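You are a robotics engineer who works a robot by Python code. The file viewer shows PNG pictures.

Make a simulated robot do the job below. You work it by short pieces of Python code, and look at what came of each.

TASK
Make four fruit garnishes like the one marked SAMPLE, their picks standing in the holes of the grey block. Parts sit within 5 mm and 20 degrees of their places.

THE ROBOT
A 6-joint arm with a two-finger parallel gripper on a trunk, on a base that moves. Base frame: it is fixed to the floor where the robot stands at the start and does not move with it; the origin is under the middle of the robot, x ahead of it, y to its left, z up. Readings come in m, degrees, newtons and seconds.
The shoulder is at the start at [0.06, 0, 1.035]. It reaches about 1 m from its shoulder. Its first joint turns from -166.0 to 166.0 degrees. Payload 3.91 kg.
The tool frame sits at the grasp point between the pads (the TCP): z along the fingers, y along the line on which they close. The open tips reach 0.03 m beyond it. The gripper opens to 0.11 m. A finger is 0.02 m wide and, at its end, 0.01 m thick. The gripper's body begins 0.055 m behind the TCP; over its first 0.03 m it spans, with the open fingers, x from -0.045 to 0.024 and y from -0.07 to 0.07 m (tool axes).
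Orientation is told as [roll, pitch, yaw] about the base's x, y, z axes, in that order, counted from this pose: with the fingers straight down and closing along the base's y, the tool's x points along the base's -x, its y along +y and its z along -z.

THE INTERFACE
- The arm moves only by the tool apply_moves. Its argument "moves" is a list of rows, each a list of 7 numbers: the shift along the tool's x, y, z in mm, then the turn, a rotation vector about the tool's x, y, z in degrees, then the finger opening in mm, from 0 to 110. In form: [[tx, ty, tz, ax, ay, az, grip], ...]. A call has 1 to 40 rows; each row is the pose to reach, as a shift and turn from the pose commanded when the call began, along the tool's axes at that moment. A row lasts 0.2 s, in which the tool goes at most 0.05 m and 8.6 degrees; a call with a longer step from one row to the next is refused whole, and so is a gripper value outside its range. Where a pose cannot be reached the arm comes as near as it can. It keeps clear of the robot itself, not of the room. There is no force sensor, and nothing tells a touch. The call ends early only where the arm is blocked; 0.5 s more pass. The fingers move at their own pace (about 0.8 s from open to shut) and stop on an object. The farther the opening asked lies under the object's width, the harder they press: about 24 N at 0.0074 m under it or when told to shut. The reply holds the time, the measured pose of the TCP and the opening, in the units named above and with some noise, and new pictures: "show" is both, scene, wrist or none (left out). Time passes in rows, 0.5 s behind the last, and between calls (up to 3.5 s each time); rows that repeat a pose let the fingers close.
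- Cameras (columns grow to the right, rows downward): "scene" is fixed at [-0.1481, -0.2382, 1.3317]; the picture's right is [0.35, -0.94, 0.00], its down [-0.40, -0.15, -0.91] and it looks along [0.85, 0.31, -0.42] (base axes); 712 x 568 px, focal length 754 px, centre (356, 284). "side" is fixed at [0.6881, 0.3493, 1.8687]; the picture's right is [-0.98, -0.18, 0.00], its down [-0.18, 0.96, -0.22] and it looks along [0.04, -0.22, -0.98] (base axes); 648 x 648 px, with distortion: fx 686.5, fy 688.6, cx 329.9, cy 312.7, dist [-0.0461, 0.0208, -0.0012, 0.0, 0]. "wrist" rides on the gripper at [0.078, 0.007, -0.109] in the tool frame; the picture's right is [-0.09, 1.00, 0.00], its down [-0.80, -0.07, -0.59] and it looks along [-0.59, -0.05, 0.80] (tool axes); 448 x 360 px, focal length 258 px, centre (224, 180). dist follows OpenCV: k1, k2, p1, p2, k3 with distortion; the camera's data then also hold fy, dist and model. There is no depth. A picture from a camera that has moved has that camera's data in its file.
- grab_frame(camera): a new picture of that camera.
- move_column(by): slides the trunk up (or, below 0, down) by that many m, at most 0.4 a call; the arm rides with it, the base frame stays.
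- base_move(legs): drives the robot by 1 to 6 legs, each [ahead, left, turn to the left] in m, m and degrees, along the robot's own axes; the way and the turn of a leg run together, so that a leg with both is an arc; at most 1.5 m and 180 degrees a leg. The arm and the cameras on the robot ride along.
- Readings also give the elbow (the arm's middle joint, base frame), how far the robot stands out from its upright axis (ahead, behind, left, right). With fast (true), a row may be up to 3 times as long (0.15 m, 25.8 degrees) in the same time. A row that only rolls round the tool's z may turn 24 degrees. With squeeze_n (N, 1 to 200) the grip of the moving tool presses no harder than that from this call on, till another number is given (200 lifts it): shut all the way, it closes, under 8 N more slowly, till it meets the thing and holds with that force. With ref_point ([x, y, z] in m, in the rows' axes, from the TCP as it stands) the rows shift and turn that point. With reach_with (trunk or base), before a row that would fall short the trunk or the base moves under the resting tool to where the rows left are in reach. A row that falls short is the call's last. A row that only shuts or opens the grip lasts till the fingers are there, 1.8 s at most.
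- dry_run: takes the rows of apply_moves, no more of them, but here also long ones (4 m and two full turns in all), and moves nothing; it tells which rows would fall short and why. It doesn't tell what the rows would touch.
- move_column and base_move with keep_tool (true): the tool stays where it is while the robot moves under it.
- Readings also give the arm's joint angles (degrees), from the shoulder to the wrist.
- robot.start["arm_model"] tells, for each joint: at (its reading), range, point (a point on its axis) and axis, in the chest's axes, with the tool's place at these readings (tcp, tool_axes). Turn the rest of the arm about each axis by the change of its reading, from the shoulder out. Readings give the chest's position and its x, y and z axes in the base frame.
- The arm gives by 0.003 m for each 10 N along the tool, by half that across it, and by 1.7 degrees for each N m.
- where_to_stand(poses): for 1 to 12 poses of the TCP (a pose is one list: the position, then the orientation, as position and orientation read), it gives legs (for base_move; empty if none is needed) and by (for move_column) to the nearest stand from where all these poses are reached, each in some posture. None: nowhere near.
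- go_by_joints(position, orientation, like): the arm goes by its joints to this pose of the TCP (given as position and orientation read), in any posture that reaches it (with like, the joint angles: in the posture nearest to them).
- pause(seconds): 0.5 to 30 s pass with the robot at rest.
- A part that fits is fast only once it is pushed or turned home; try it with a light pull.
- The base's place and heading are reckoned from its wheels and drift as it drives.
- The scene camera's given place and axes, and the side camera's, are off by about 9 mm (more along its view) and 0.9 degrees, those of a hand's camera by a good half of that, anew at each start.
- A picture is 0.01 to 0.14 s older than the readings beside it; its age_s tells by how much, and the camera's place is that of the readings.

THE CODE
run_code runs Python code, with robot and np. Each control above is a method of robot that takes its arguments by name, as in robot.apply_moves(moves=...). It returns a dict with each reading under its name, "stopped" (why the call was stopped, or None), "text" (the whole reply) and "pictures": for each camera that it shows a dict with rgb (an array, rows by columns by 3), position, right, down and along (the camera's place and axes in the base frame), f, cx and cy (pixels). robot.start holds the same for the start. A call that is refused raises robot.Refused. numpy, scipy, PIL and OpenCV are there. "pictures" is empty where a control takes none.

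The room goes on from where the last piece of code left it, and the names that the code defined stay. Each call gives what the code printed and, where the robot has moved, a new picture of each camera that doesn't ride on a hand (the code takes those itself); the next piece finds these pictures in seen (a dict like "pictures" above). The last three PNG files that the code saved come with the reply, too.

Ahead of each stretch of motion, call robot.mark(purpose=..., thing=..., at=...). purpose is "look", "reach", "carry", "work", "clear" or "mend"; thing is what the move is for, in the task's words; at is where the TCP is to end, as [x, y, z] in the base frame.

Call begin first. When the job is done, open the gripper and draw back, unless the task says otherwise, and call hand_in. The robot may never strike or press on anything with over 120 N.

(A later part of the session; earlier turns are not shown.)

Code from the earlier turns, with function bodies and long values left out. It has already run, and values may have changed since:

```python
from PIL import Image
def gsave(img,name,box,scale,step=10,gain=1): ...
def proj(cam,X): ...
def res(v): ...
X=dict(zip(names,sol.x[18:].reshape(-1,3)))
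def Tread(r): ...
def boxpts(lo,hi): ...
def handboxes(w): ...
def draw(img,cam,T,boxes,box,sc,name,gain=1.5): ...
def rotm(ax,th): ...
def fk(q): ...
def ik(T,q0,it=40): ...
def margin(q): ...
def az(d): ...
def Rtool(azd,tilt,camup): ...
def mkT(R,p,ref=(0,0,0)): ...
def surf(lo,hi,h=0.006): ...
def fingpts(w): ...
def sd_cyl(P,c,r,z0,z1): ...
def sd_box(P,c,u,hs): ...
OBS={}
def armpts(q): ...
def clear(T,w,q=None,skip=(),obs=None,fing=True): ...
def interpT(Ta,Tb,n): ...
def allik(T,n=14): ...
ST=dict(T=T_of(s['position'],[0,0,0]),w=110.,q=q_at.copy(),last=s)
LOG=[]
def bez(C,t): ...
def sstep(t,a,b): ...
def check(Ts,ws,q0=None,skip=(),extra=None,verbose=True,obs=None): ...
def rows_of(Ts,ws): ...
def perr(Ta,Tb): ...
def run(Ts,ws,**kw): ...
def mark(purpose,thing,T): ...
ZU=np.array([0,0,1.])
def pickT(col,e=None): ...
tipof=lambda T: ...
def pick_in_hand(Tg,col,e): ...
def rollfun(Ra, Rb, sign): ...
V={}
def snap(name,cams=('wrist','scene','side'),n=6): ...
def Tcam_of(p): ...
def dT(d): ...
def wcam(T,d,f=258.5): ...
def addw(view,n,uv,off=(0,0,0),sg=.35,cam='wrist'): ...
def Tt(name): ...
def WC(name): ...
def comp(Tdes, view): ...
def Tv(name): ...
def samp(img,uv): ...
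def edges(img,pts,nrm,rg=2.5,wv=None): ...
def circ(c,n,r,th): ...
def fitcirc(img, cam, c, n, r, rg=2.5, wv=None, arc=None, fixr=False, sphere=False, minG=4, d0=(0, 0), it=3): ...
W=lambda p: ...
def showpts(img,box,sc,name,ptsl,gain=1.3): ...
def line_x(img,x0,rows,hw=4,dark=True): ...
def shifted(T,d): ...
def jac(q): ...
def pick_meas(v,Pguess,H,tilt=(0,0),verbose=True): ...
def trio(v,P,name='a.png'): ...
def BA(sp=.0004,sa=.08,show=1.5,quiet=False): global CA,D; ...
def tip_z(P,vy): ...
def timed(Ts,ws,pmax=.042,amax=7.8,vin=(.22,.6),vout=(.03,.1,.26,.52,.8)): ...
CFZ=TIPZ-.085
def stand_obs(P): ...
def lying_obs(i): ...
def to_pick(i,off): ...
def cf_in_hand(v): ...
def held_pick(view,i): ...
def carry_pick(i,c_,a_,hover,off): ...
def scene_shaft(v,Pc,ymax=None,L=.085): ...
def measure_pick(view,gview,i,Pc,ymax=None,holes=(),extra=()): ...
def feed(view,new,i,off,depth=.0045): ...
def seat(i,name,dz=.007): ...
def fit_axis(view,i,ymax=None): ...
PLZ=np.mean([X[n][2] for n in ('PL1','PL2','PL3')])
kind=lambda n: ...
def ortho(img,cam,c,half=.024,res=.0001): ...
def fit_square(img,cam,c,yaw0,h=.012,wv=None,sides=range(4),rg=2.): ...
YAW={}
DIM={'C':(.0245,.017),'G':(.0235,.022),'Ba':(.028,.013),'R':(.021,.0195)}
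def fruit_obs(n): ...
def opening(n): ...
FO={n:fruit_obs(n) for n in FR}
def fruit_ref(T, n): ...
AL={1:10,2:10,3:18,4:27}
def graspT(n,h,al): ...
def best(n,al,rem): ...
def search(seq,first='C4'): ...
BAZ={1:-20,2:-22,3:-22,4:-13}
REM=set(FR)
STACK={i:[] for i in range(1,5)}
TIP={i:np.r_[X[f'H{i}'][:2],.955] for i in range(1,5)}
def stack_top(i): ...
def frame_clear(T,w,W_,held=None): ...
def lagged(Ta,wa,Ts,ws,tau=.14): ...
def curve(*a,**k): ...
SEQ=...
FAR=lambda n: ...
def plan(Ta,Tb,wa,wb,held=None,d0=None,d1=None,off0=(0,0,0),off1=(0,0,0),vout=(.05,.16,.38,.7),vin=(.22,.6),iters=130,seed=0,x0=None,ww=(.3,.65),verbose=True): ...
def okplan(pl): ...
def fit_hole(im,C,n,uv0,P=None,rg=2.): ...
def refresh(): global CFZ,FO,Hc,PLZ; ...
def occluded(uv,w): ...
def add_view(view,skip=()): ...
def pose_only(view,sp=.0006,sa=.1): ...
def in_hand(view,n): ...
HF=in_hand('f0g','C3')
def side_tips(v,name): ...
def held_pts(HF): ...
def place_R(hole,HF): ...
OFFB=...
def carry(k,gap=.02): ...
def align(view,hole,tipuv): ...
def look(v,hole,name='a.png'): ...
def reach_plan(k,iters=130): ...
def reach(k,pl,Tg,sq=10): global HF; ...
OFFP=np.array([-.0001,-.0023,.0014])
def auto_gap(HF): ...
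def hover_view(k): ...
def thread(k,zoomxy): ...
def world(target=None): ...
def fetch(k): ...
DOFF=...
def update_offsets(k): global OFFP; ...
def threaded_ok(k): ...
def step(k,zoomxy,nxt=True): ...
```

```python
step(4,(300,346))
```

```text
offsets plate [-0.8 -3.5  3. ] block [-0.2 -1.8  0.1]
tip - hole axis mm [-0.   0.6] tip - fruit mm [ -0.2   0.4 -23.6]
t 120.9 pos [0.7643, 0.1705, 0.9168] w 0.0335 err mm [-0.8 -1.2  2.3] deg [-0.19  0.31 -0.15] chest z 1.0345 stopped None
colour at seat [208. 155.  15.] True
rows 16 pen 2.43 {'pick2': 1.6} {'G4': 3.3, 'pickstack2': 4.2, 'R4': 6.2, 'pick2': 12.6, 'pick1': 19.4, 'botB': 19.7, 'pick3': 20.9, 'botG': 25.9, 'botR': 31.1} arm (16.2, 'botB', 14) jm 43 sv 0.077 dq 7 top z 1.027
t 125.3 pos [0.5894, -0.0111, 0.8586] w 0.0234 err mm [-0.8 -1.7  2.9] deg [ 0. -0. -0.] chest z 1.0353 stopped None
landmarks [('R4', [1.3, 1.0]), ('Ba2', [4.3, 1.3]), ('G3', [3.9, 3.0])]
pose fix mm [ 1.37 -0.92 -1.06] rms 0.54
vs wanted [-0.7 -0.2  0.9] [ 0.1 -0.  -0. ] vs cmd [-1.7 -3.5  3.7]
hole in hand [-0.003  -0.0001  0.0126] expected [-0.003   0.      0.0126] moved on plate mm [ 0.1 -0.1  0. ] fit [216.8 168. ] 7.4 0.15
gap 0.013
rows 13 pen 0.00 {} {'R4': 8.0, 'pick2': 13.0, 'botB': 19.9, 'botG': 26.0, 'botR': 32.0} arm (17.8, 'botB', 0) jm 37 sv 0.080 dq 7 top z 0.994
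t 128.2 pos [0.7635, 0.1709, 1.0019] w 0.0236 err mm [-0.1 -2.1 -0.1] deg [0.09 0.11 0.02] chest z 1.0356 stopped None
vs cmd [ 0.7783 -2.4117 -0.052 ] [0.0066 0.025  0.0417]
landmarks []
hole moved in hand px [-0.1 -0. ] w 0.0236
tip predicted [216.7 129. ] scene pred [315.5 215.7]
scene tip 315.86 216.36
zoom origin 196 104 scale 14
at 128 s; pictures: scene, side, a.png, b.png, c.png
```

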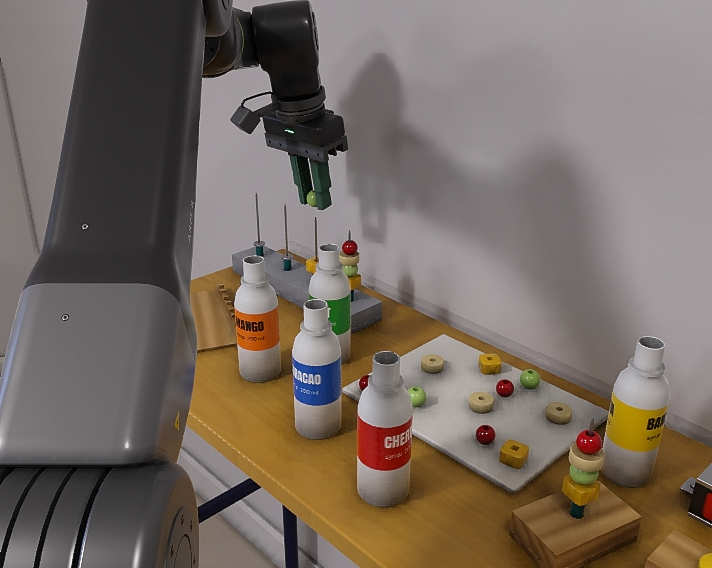

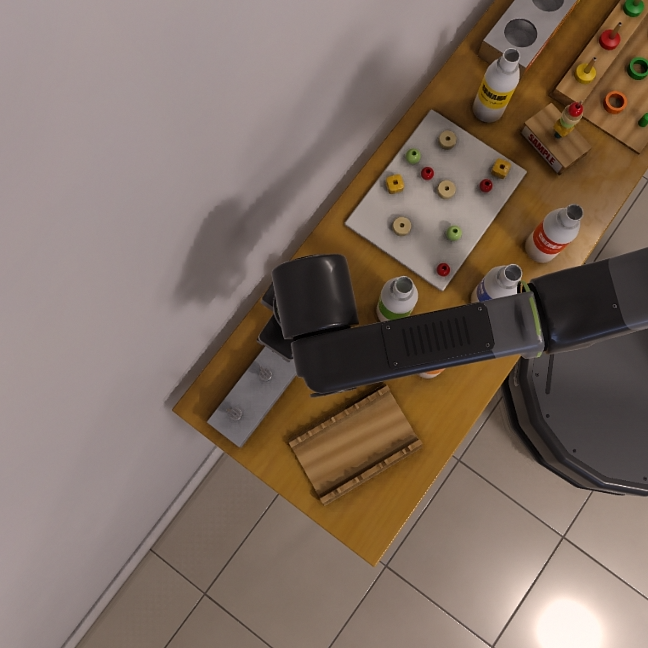

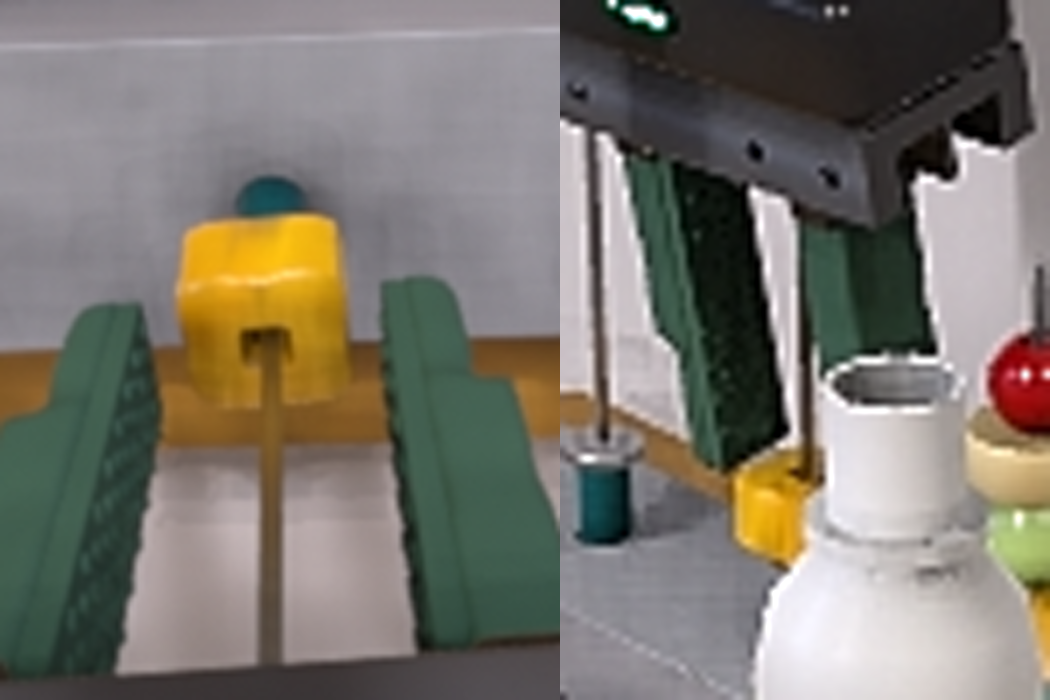

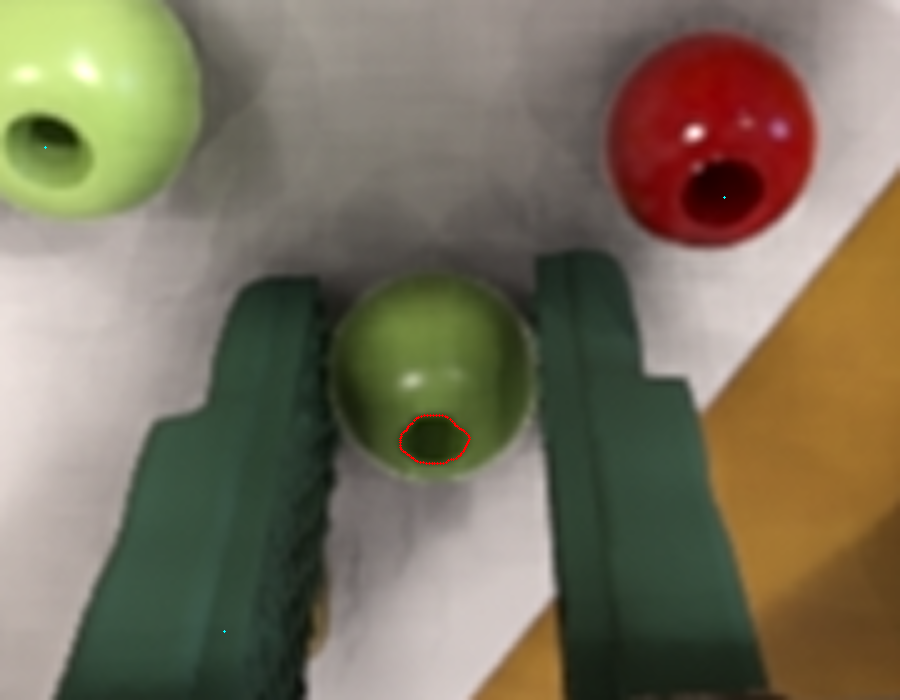

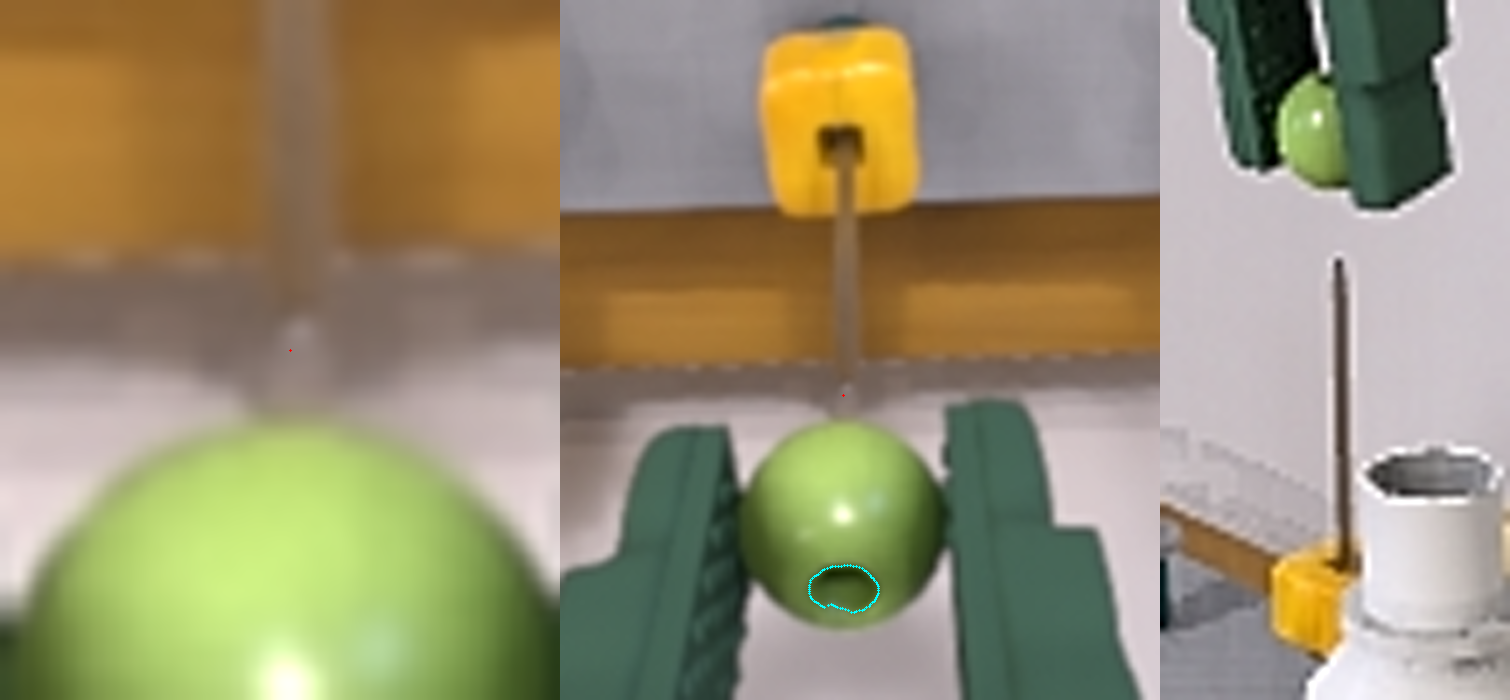

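```python
def graspT(n,h,al):
    R=Rtool(h,al,False)
    return mkT(R,np.r_[X[n][:2],PLZ+.0045]-az(h)*(.0075 if al>15 else .009),(.01,0,.03))
EP=[np.array([.0002,-.002,.001])]; EB=[np.array([0,-.002,.0007])]
def update_offsets(k):
    global OFFP
    hole=SEQ[k][0]; eg=perr(Tt(f'f{k}g'),V[f'f{k}g']['Tc'])[0]/1000; ea=perr(Tt(f'f{k}a'),V[f'f{k}a']['Tc'])[0]/1000
    if k>5: EP.append(eg)
    EB.append(ea-DOFF[hole])
    OFFP=np.mean(EP[-4:],0) if len(EP)>1 else np.array([-.0003,-.0027,.001]); OFFP[2]=min(OFFP[2],.0014)
    for i in OFFB: OFFB[i]=np.mean(EB[-4:],0)+DOFF[i]
    print('offsets plate',(eg*1000).round(1),'block',(ea*1000).round(1),'-> next',(OFFP*1000).round(1))
step(5,(301,335))
```

```text
offsets plate [-1.7 -3.5  3.7] block [ 0.8 -2.4 -0.1] -> next [-0.3 -2.7  1. ]
tip - hole axis mm [-0.6  1.4] tip - fruit mm [ -1.5   1.3 -12.5]
t 131.0 pos [0.7627, 0.1706, 0.9244] w 0.0323 err mm [ 0.1 -2.7 -0.5] deg [-0.    0.15  0.  ] chest z 1.0356 stopped None
colour at seat [144. 168.  91.] True
rows 18 pen 1.25 {'pick2': 0.8} {'Ba2': 3.4, 'pickstack2': 4.3, 'pick2': 13.1, 'botR': 24.5, 'botG': 32.1} arm (23.4, 'botR', 17) jm 42 sv 0.075 dq 7 top z 1.036
t 136.1 pos [0.5732, -0.116, 0.8598] w 0.0277 err mm [-2.  -2.2 -0.2] deg [0.31 0.02 0.15] chest z 1.0355 stopped None
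landmarks [('R2', [1.2, -1.0]), ('Ba1', [1.8, -0.8]), ('G3', [2.6, 0.1]), ('C4', [3.5, -0.2]), ('Ba4', [2.0, -0.8]), ('R3', [2.9, -1.0])]
pose fix mm [-0.03 -1.13 -0.42] rms 0.32
vs wanted [-1.3 -0.6 -0.8] [0.2 0.  0.1] vs cmd [-1.6 -3.3  0.2]
hole in hand [-0.0016 -0.0001  0.0223] expected [-0.0016  0.      0.0224] moved on plate mm [-0.3 -0.9  0. ] fit [216.9 156.5] 7.4 0.15
gap 0.026
rows 14 pen 0.00 {} {'pick1': 22.8, 'botR': 24.8, 'botG': 32.4} arm (25.1, 'botR', 0) jm 36 sv 0.078 dq 8 top z 1.005
t 140.0 pos [0.7633, 0.173, 1.0185] w 0.0277 err mm [ 1.  -1.1  2.6] deg [-0.02  0.05  0.02] chest z 1.036 stopped None
vs cmd [ 1.0937 -1.5034  2.0819] [0.0527 0.0526 0.0952]
landmarks []
hole moved in hand px [-0.   0.1] w 0.0277
tip predicted [215.4 116.4] scene pred [314.8 215.8]
scene tip 315.98 216.35
zoom origin 195 91 scale 14
at 140 s; pictures: scene, side, a.png, b.png, c.png
```

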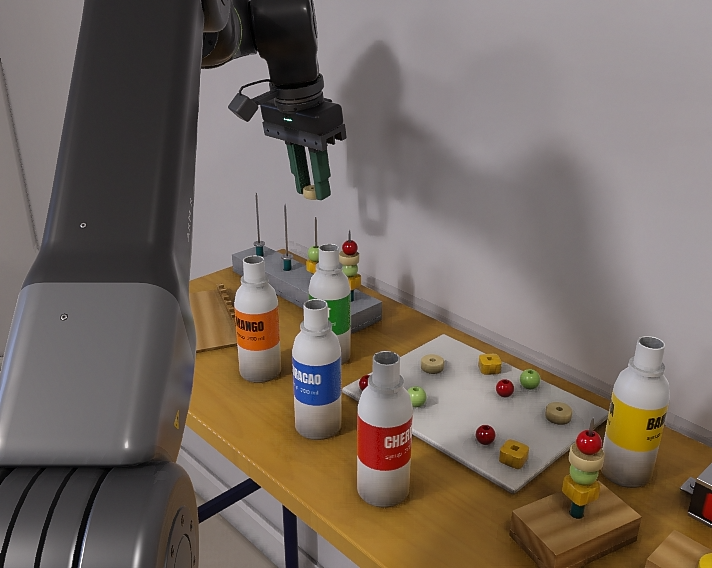

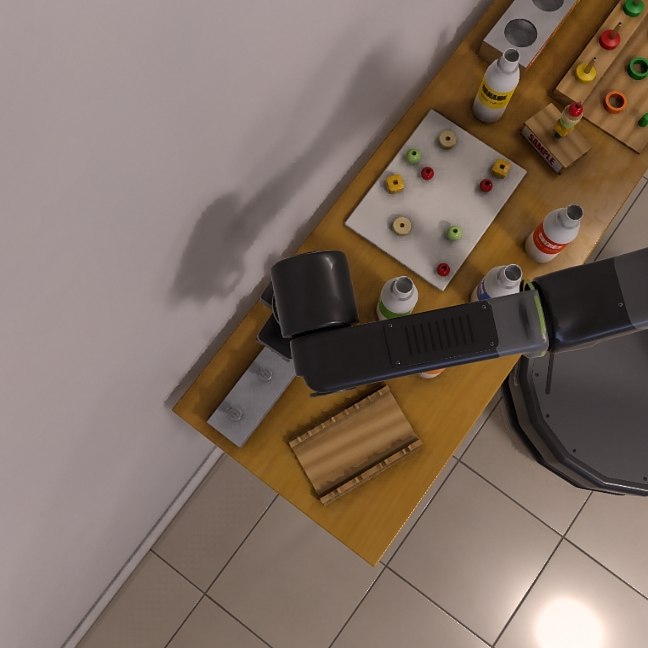

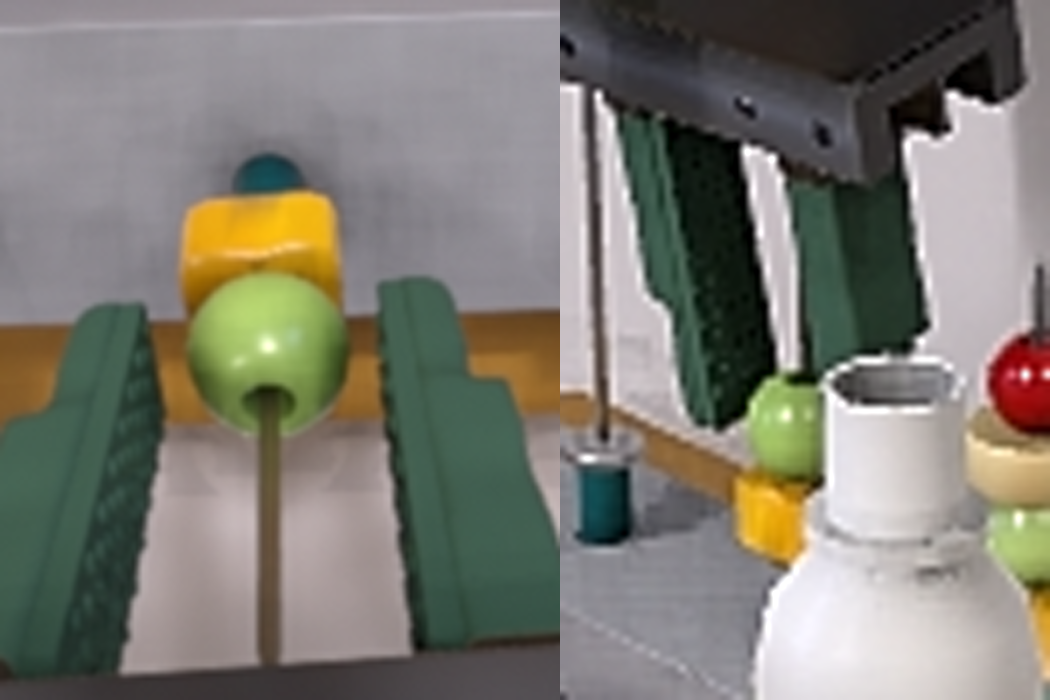

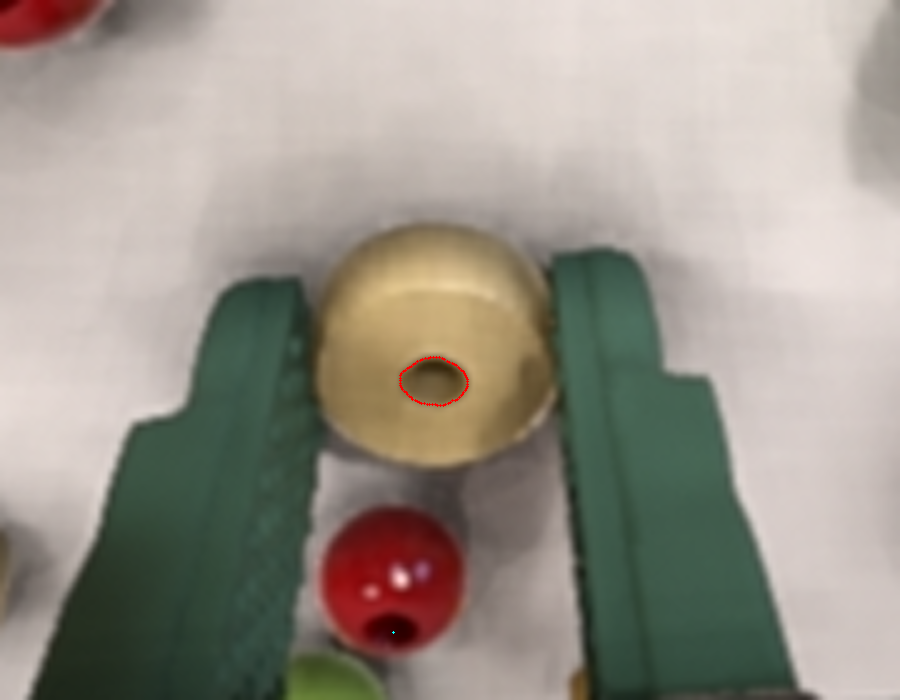

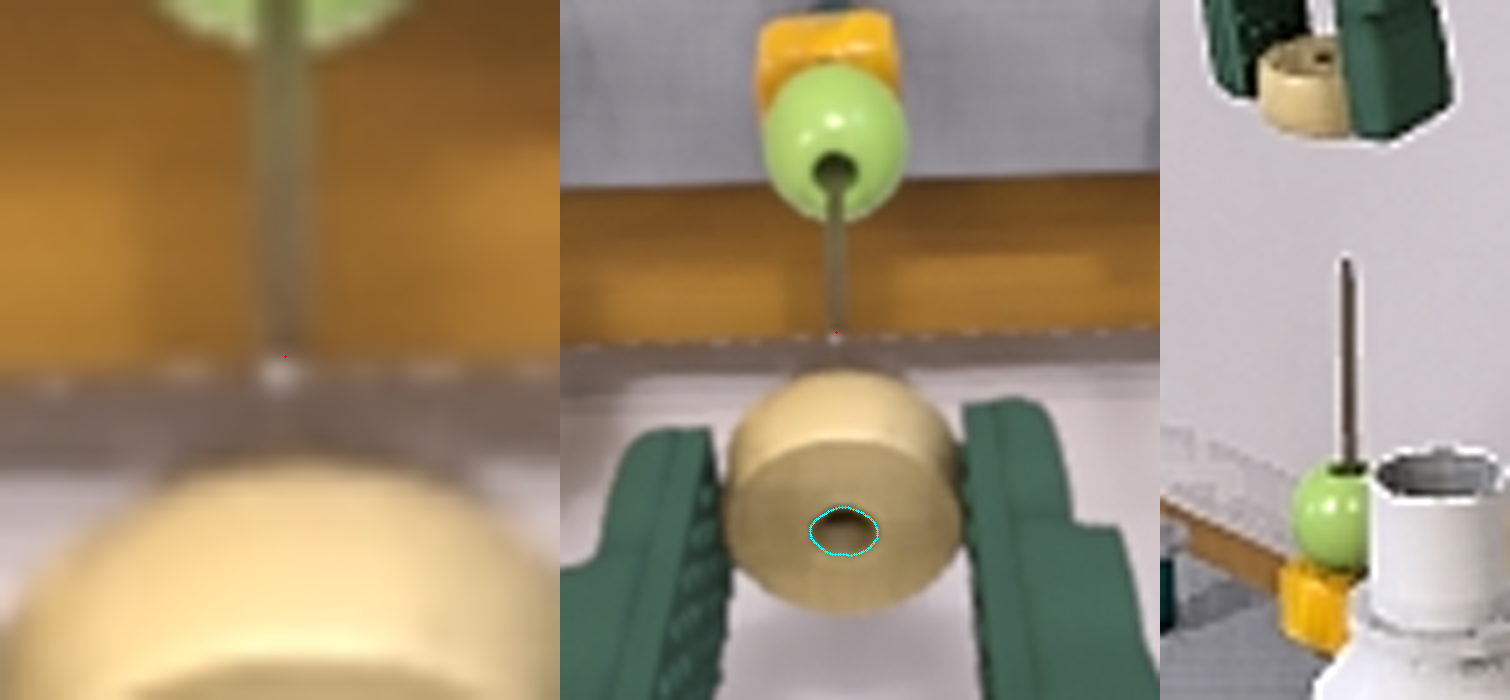

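```python
step(6,(280,378))
```

```text
offsets plate [-1.6 -3.3  0.2] block [ 1.1 -1.5  2.1] -> next [-0.7 -2.7  0.6]
tip - hole axis mm [0.4 0.6] tip - fruit mm [  0.2  -1.5 -27.8]
t 142.5 pos [0.7622, 0.1714, 0.9457] w 0.0366 err mm [-0.1 -1.2  0.1] deg [-0.08  0.18  0.  ] chest z 1.036 stopped None
colour at seat [188. 166. 127.] True
rows 16 pen 0.60 {'pick2': 0.4} {'R2': 3.1, 'pickstack2': 4.3, 'G1': 10.3, 'pick2': 14.7} arm (54.0, 'wall', 8) jm 41 sv 0.085 dq 5 top z 1.021
t 147.9 pos [0.6097, -0.1368, 0.8609] w 0.0207 err mm [ 0.1 -2.7  0.5] deg [ 0.1  -0.03  0.02] chest z 1.0349 stopped None
landmarks [('Ba1', [0.8, 0.8]), ('Ba4', [1.6, 1.1])]
pose fix mm [ 0.67 -0.63 -0.01] rms 0.07
vs wanted [ 0.8  0.  -0.1] [ 0.1  0.1 -0. ] vs cmd [ 0.1 -2.7  0.5]
hole in hand [-0.0011  0.0001  0.0166] expected [-0.0008  0.      0.0165] moved on plate mm [0.4 0.3 0. ] fit [216.9 161.2] 7.4 0.13
gap 0.013
rows 14 pen 0.00 {} {'G1': 10.6, 'pick2': 12.6, 'pick1': 22.5} arm (46.3, 'botG', 4) jm 37 sv 0.087 dq 8 top z 0.997
t 151.9 pos [0.7627, 0.1718, 1.0037] w 0.0207 err mm [-1.6 -0.6  0.5] deg [-0.02 -0.02 -0.08] chest z 1.0355 stopped None
vs cmd [-1.5113 -0.5064  0.2979] [-0.0456  0.0467 -0.0314]
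landmarks []
hole moved in hand px [-0.   0.1] w 0.0207
tip predicted [216.5 130.8] scene pred [315.6 215.6]
scene tip 315.97 216.31
zoom origin 196 105 scale 14
at 152 s; pictures: scene, side, a.png, b.png, c.png
```

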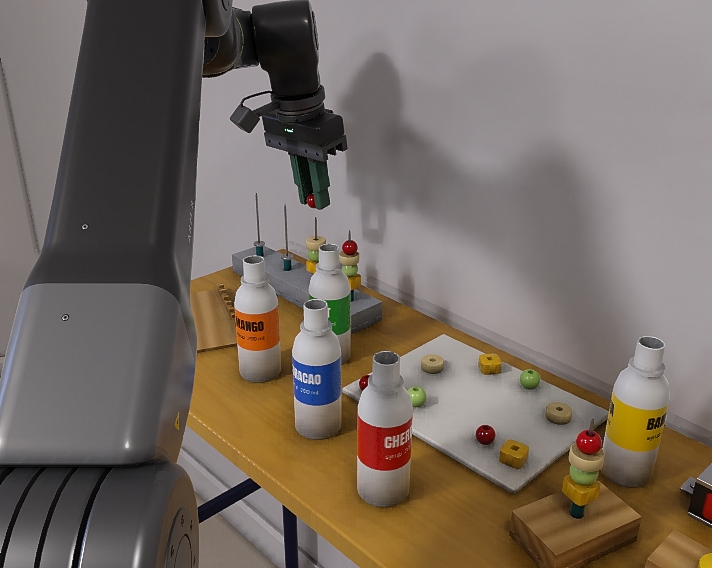

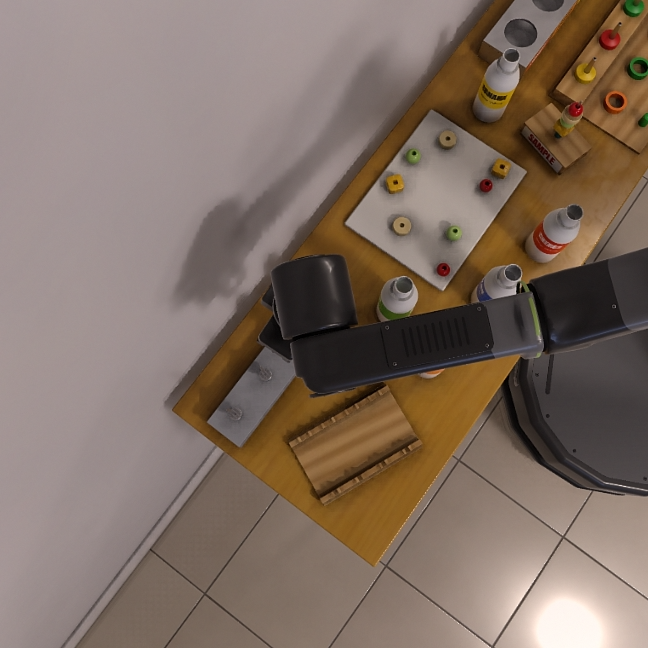

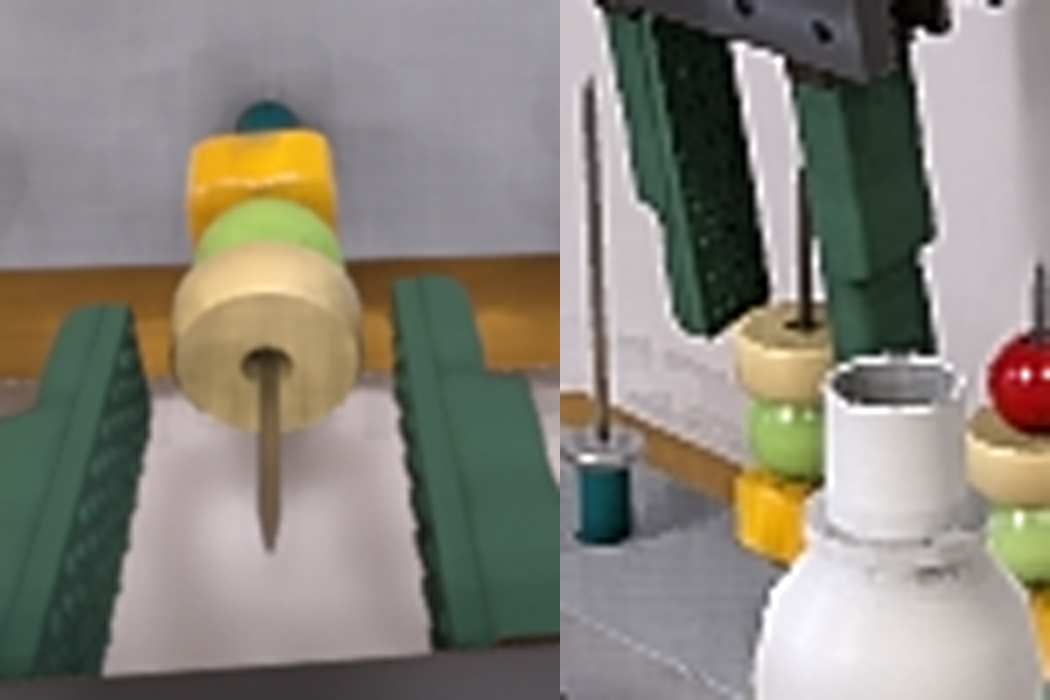

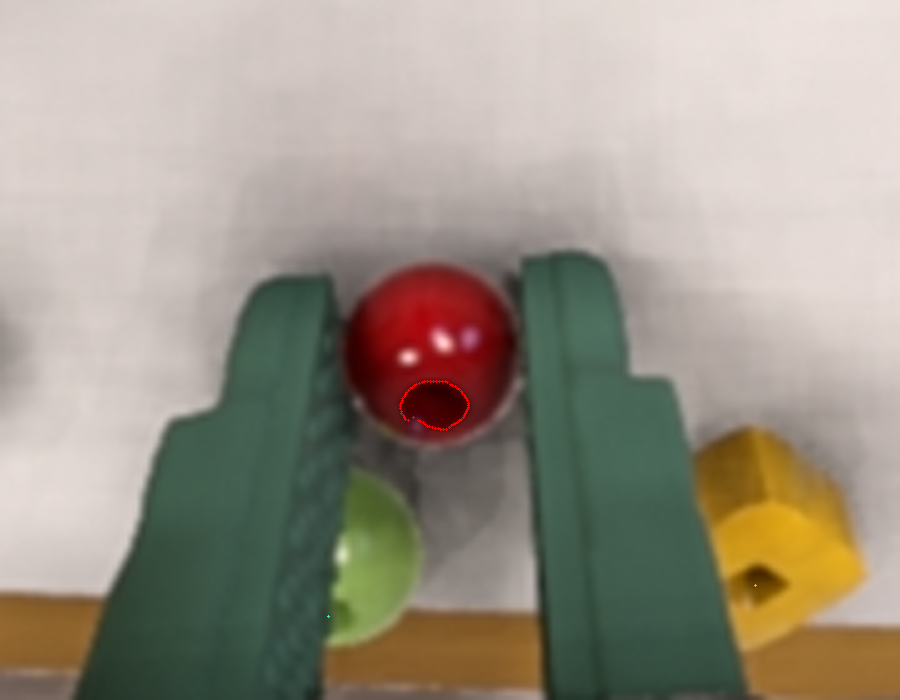

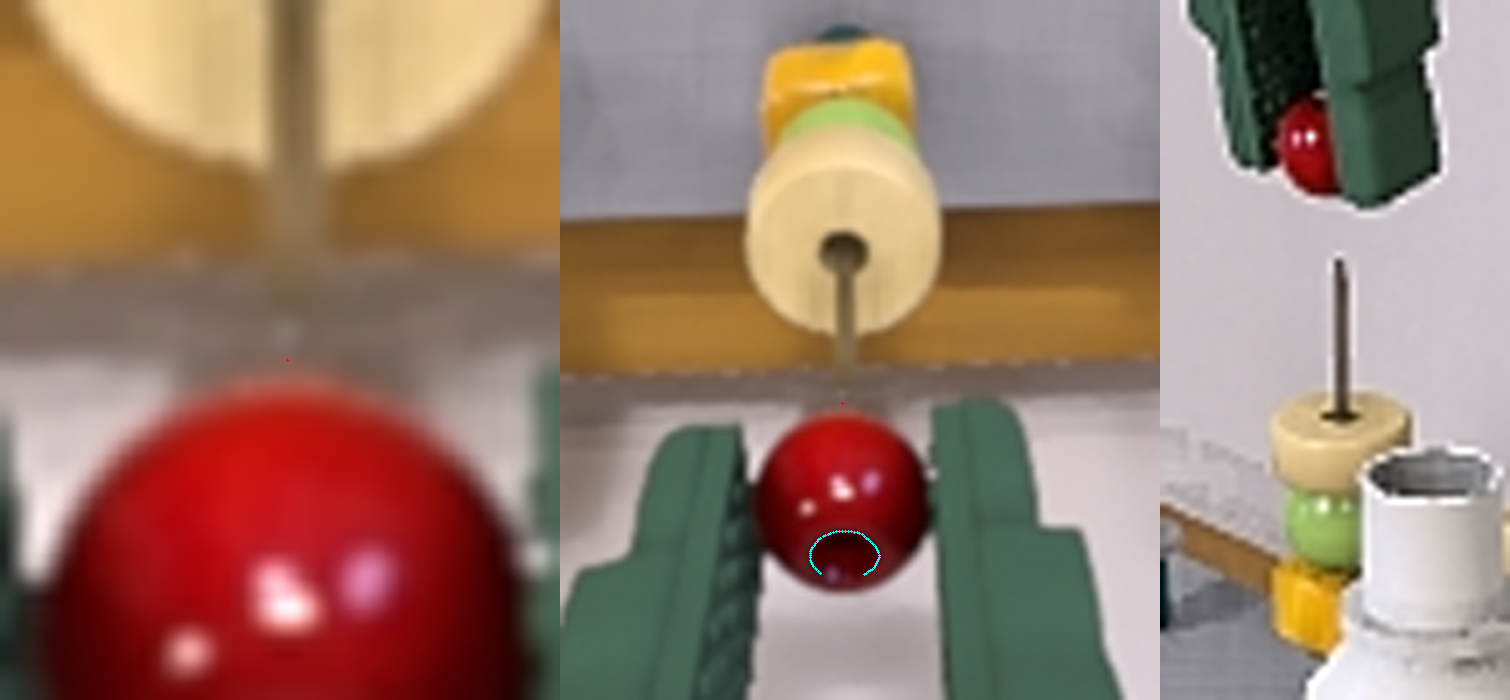

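```python
YAW['C4']=-16.; FO['C4']=fruit_obs('C4'); SEQ[8]=(3,'C4',-106.)
step(7,(293,337))
```

```text
offsets plate [ 0.1 -2.7  0.5] block [-1.5 -0.5  0.3] -> next [-0.4 -2.7  0.5]
tip - hole axis mm [-0.6  1.5] tip - fruit mm [  1.1  -0.5 -12.4]
t 154.3 pos [0.766, 0.1696, 0.9621] w 0.0297 err mm [ 0.6 -1.9  0.9] deg [-0.16  0.15  0.08] chest z 1.0355 stopped None
colour at seat [148.  23.  31.] True
rows 20 pen 0.00 {} {'C4': 3.1, 'pickstack2': 4.0, 'pick2': 11.4, 'botR': 31.8, 'botG': 32.2} arm (29.8, 'botR', 19) jm 40 sv 0.083 dq 7 top z 1.015
t 160.0 pos [0.5, -0.1618, 0.8591] w 0.0242 err mm [ 0.1 -2.2 -1.6] deg [-0.07  0.12 -0.13] chest z 1.0346 stopped None
landmarks [('Ba4', [-3.4, -0.0]), ('R3', [-3.2, 0.1])]
pose fix mm [ 0.17  1.44 -0.59] rms 0.08
vs wanted [ 1.5  0.8 -2.3] [-0.   0.1 -0.2] vs cmd [ 1.1 -1.9 -1.8]
hole in hand [-0.0015 -0.      0.018 ] expected [-0.0029  0.      0.0184] moved on plate mm [1.5 1.1 0. ] fit [216.8 160.5] 8.1 0.28
gap 0.019
rows 19 pen 0.00 {} {'pick3': 18.5, 'pick1': 22.7, 'botR': 32.0} arm (31.3, 'botR', 0) jm 29 sv 0.079 dq 7 top z 1.004
t 164.3 pos [0.7928, 0.2356, 1.0075] w 0.0242 err mm [0.3 0.2 0.3] deg [-0.11  0.07  0.14] chest z 1.0352 stopped None
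vs cmd [0.7487 0.1359 0.8649] [-0.1765  0.1087  0.1556]
landmarks []
hole moved in hand px [ 0.2 -0.2] w 0.0242
tip predicted [213.6 117.3] scene pred [284.8 203.3]
scene tip 284.96 203.82
zoom origin 193 92 scale 14
at 164 s; pictures: scene, side, a.png, b.png, c.png
```

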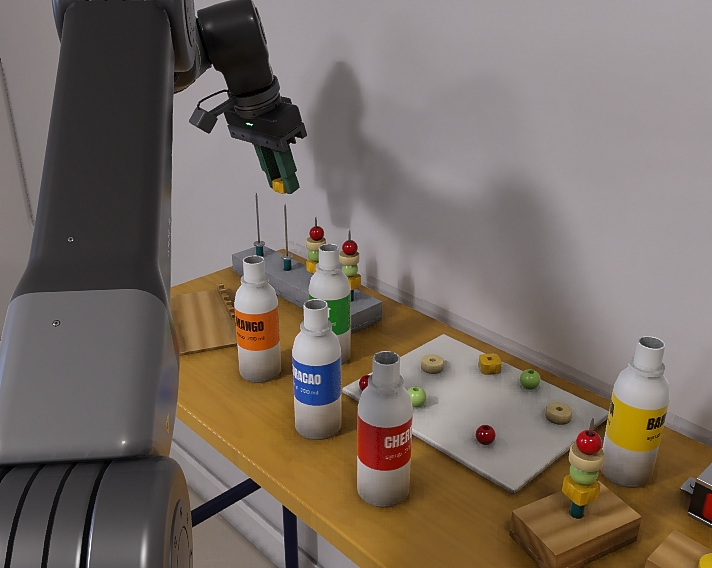

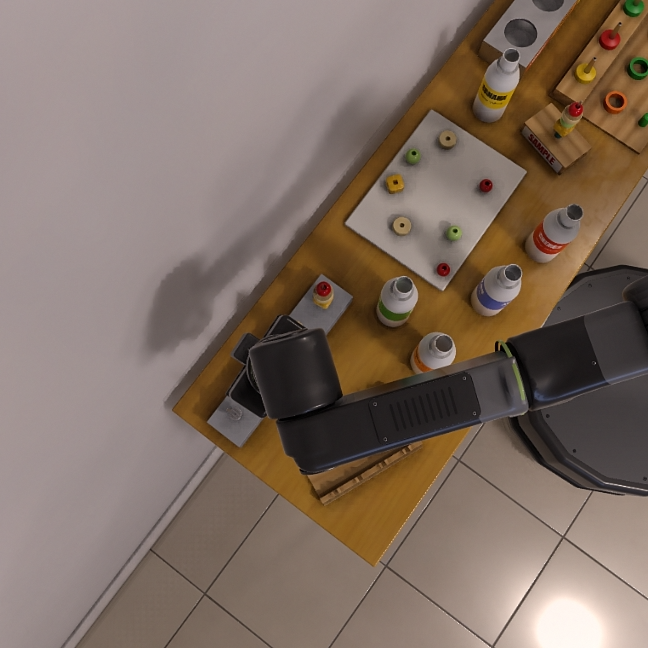

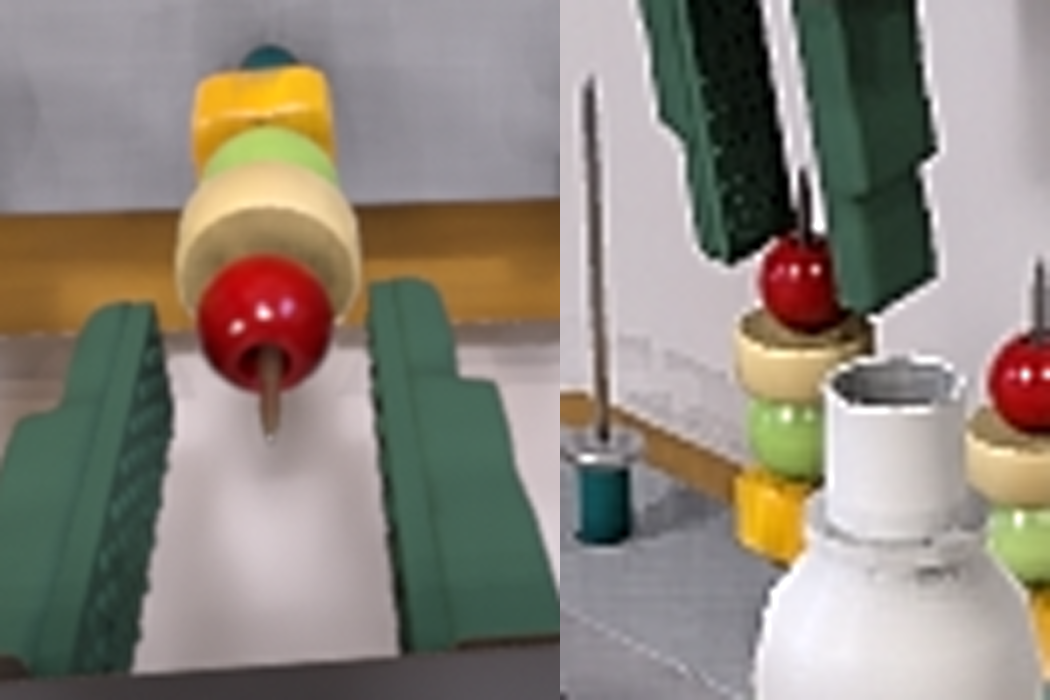

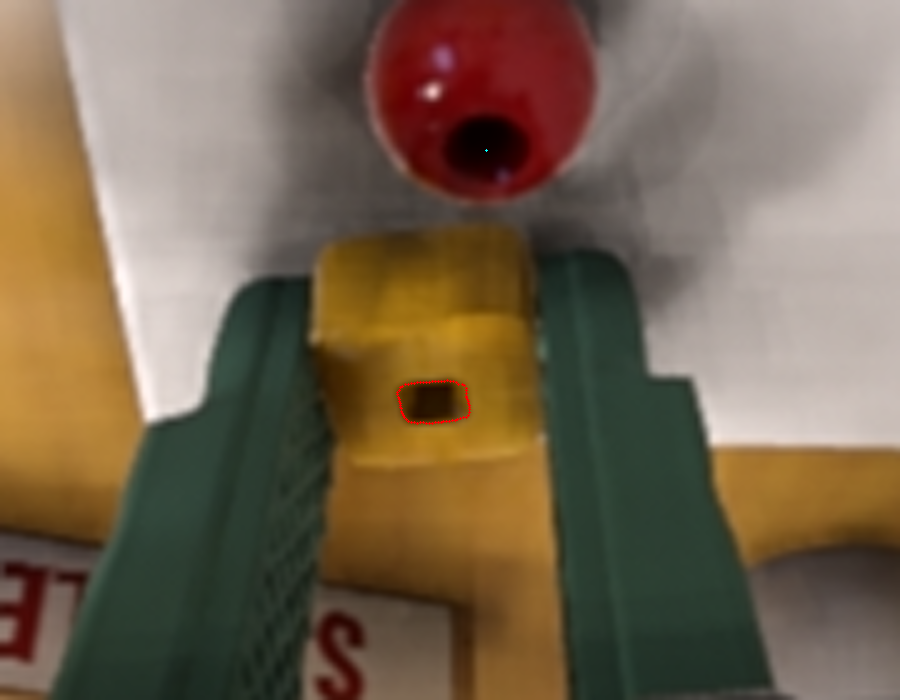

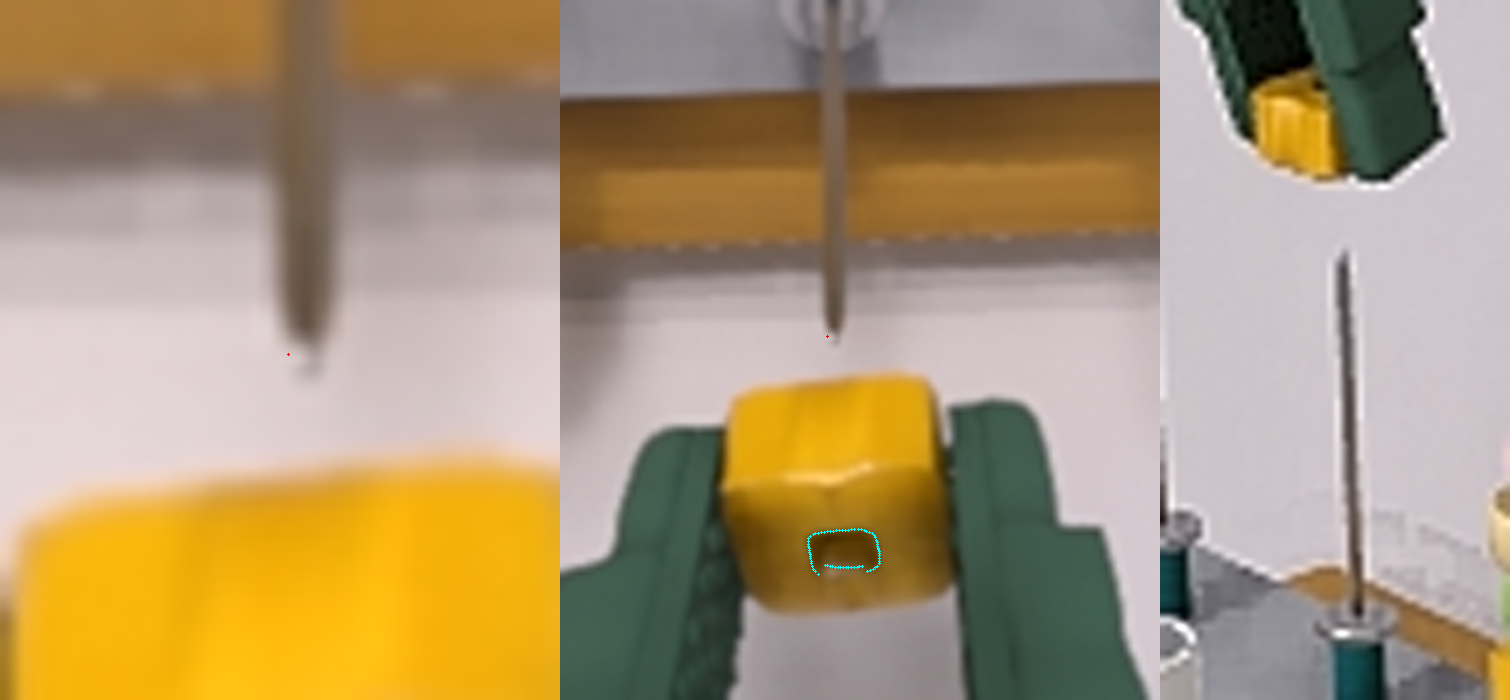

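```python
step(8,(308,365))
```

```text
offsets plate [ 1.1 -1.9 -1.8] block [0.7 0.1 0.9] -> next [-0.  -2.5 -0. ]
tip - hole axis mm [1.  0.5] tip - fruit mm [  0.3  -0.9 -18.9]
t 167.7 pos [0.7924, 0.2325, 0.914] w 0.0332 err mm [ 0.4 -1.9  0.4] deg [-0.11  0.07  0.14] chest z 1.0352 stopped None
colour at seat [202. 148.  12.] True
rows 20 pen 6.45 {'pick3': 4.3} {'G1': 3.2, 'pickstack3': 3.5, 'pick3': 12.3, 'pick2': 19.9} arm (56.1, 'wall', 17) jm 36 sv 0.064 dq 7 top z 1.057
Traceback (most recent call last):
  File "code55", line 18, in step
    if nxt: fetch(k+1)
            ~~~~~^^^^^
  File "code54", line 19, in fetch
    pl,Tg=reach_plan(k,160); A_=reach(k,pl,Tg); Image.fromarray(A_).save('b.png')
                                ~~~~~^^^^^^^^^
  File "code51", line 4, in reach
    hole,n,h=SEQ[k]; okplan(pl); mark('reach',NAME[kind(n)],Tg)
                     ~~~~~~^^^^
  File "code44", line 29, in okplan
    def okplan(pl): assert pl['pen']<2.5 and pl['ck']['jm']>8 and pl['ck']['clear'][0]>12 and pl['ck']['dq']<25, 'plan not good'
                           ^^^^^^^^^^^^^^^^^^^^^^^^^^^^^^^^^^^^^^^^^^^^^^^^^^^^^^^^^^^^^^^^^^^^^^^^^^^^^^^^^^^^
AssertionError: plan not good
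at 168 s; pictures: scene, side, a.png
```

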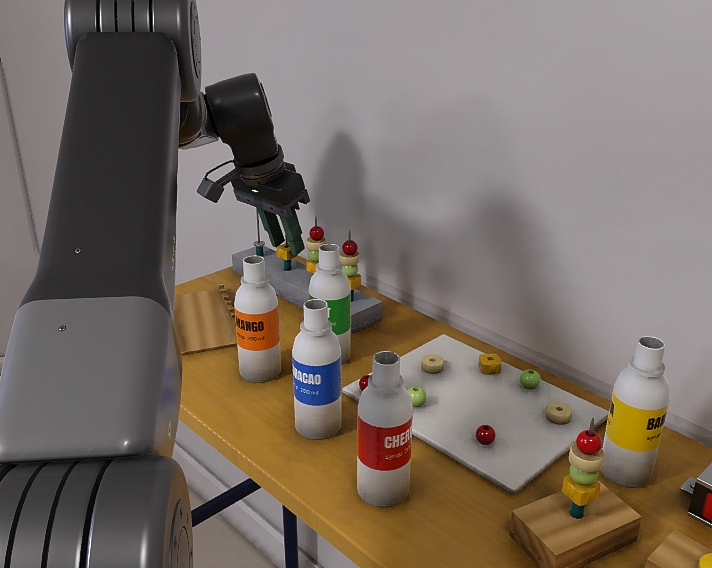

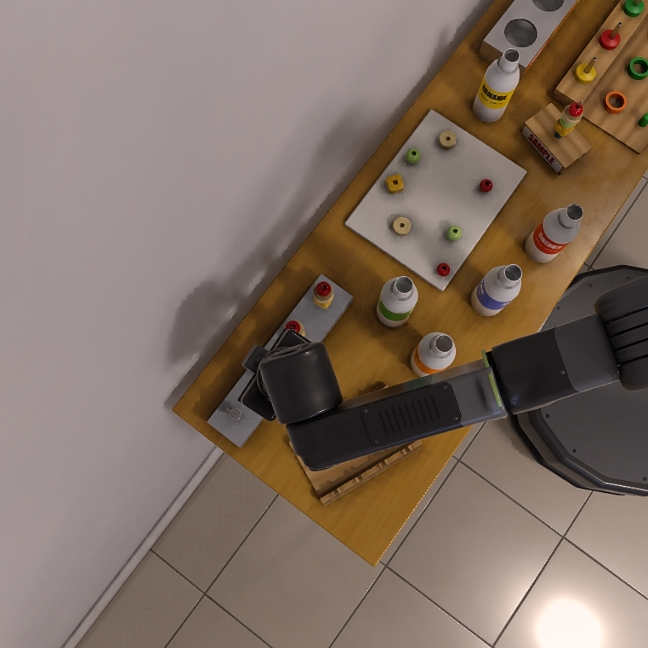

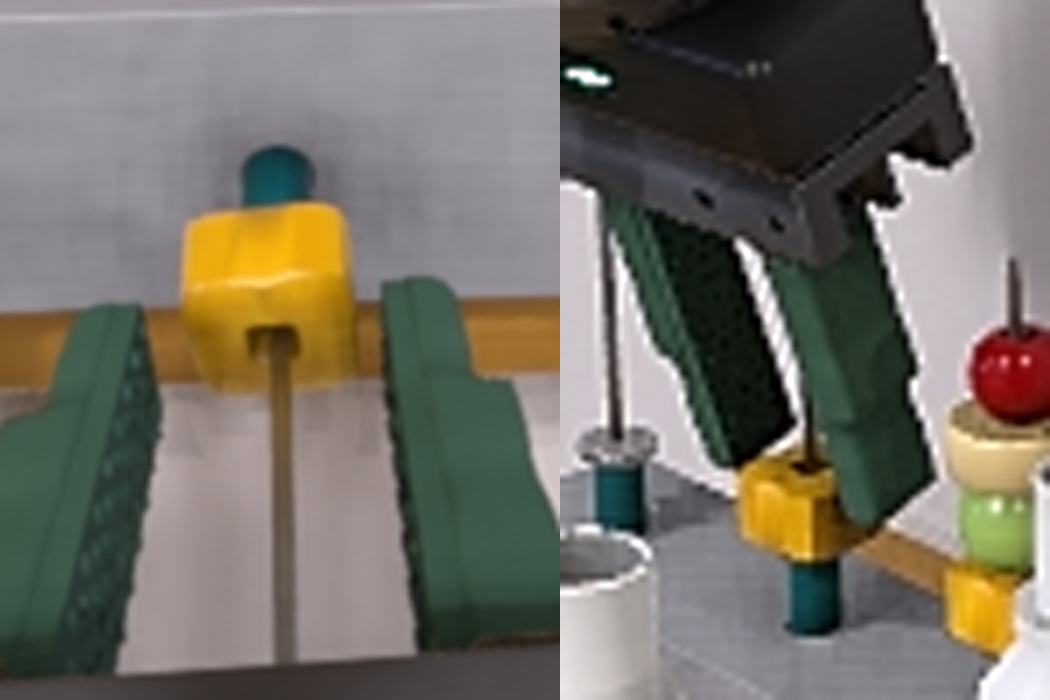

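```python
def reach_plan(k,iters=130):
    hole,n,h=SEQ[k]; Tg=graspT(n,h,AL[hole]); Tb=shifted(Tg,-OFFP); ph=SEQ[k-1][0]; best_=None
    for ang in (35,48,25):
        d0=ZU*np.cos(np.radians(ang))-az(BAZ[ph])*np.sin(np.radians(ang))
        pl=plan(ST['T'],Tb,ST['w'],opening(n)*1000,d0=d0,off0=OFFB[ph],off1=OFFP,iters=iters,seed=ang); pl['s']=pl['pen']+len(pl['Ts'])*.5
        if best_ is None or pl['s']<best_['s']: best_=pl
        if pl['pen']<.5: break
    return best_,Tg
fetch(9)
```

```text
rows 18 pen 0.00 {} {'G1': 2.9, 'pickstack3': 3.5, 'pick3': 12.7, 'pick2': 19.8, 'pickstack2': 22.7} arm (34.3, 'botG', 6) jm 37 sv 0.064 dq 7 top z 0.989
t 174.1 pos [0.6338, -0.1607, 0.8624] w 0.0 err mm [ 0.2 -2.1  1.1] deg [0.2  0.36 0.03] chest z 1.035 stopped None
landmarks [('Ba4', [1.7, 2.0]), ('C1', [-0.1, 1.3])]
pose fix mm [ 1.06 -0.26 -0.28] rms 0.11
vs wanted [-0.7  0.3  0.3] [0.2 0.4 0.1] vs cmd [-0.8 -2.2  0.3]
Traceback (most recent call last):
  File "code62", line 10, in <module>
    fetch(9)
    ~~~~~^^^
  File "code54", line 19, in fetch
    pl,Tg=reach_plan(k,160); A_=reach(k,pl,Tg); Image.fromarray(A_).save('b.png')
                                ~~~~~^^^^^^^^^
  File "code51", line 8, in reach
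    HF=in_hand(vn,n); C=WC(vn)
  File "code47", line 30, in in_hand
    Pw2=onz(C,f['uv'],X[n][2]); top=(np.linalg.inv(T)@np.r_[Pw2,1])[:3]; up=T[:3,:3].T@ZU
              ~^^^^^^
TypeError: 'NoneType' object is not subscriptable
at 174 s; pictures: scene, side
```

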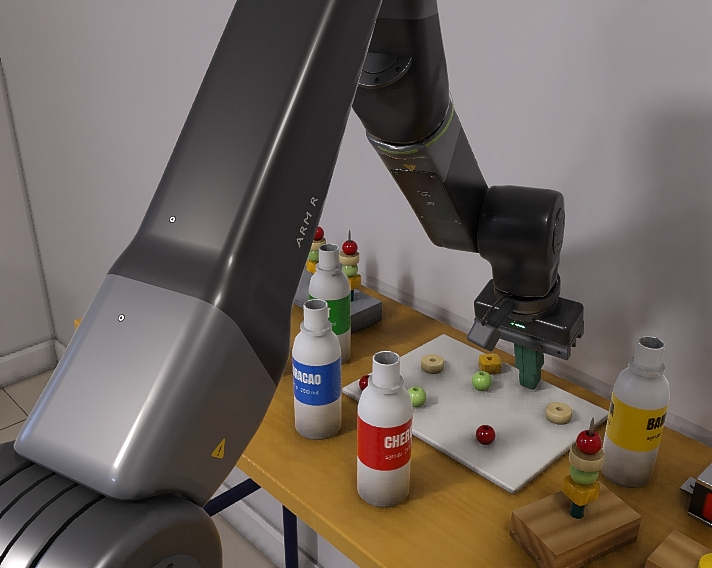

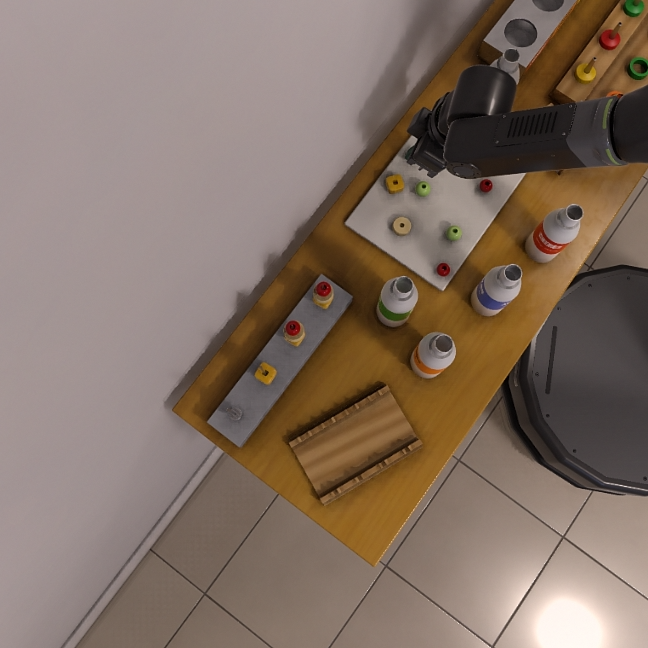

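```python
v=snap('m0',n=10)
gsave(v['wrist']['rgb'],'a.png',(100,0,448,240),4,step=20,gain=1.1)
A_=showpts(v['side']['rgb'],(380,165,445,210),14,None,[],1.3); B_=showpts(v['scene']['rgb'],(455,345,520,400),11,None,[],1.3)
Image.fromarray(np.hstack([A_[:605],B_[:605]])).save('b.png')
print([ (l[1]['time']) for l in LOG[-3:]])
```

```text
[164.3, 167.7, 174.1]
at 174 s; pictures: a.png, b.png
```

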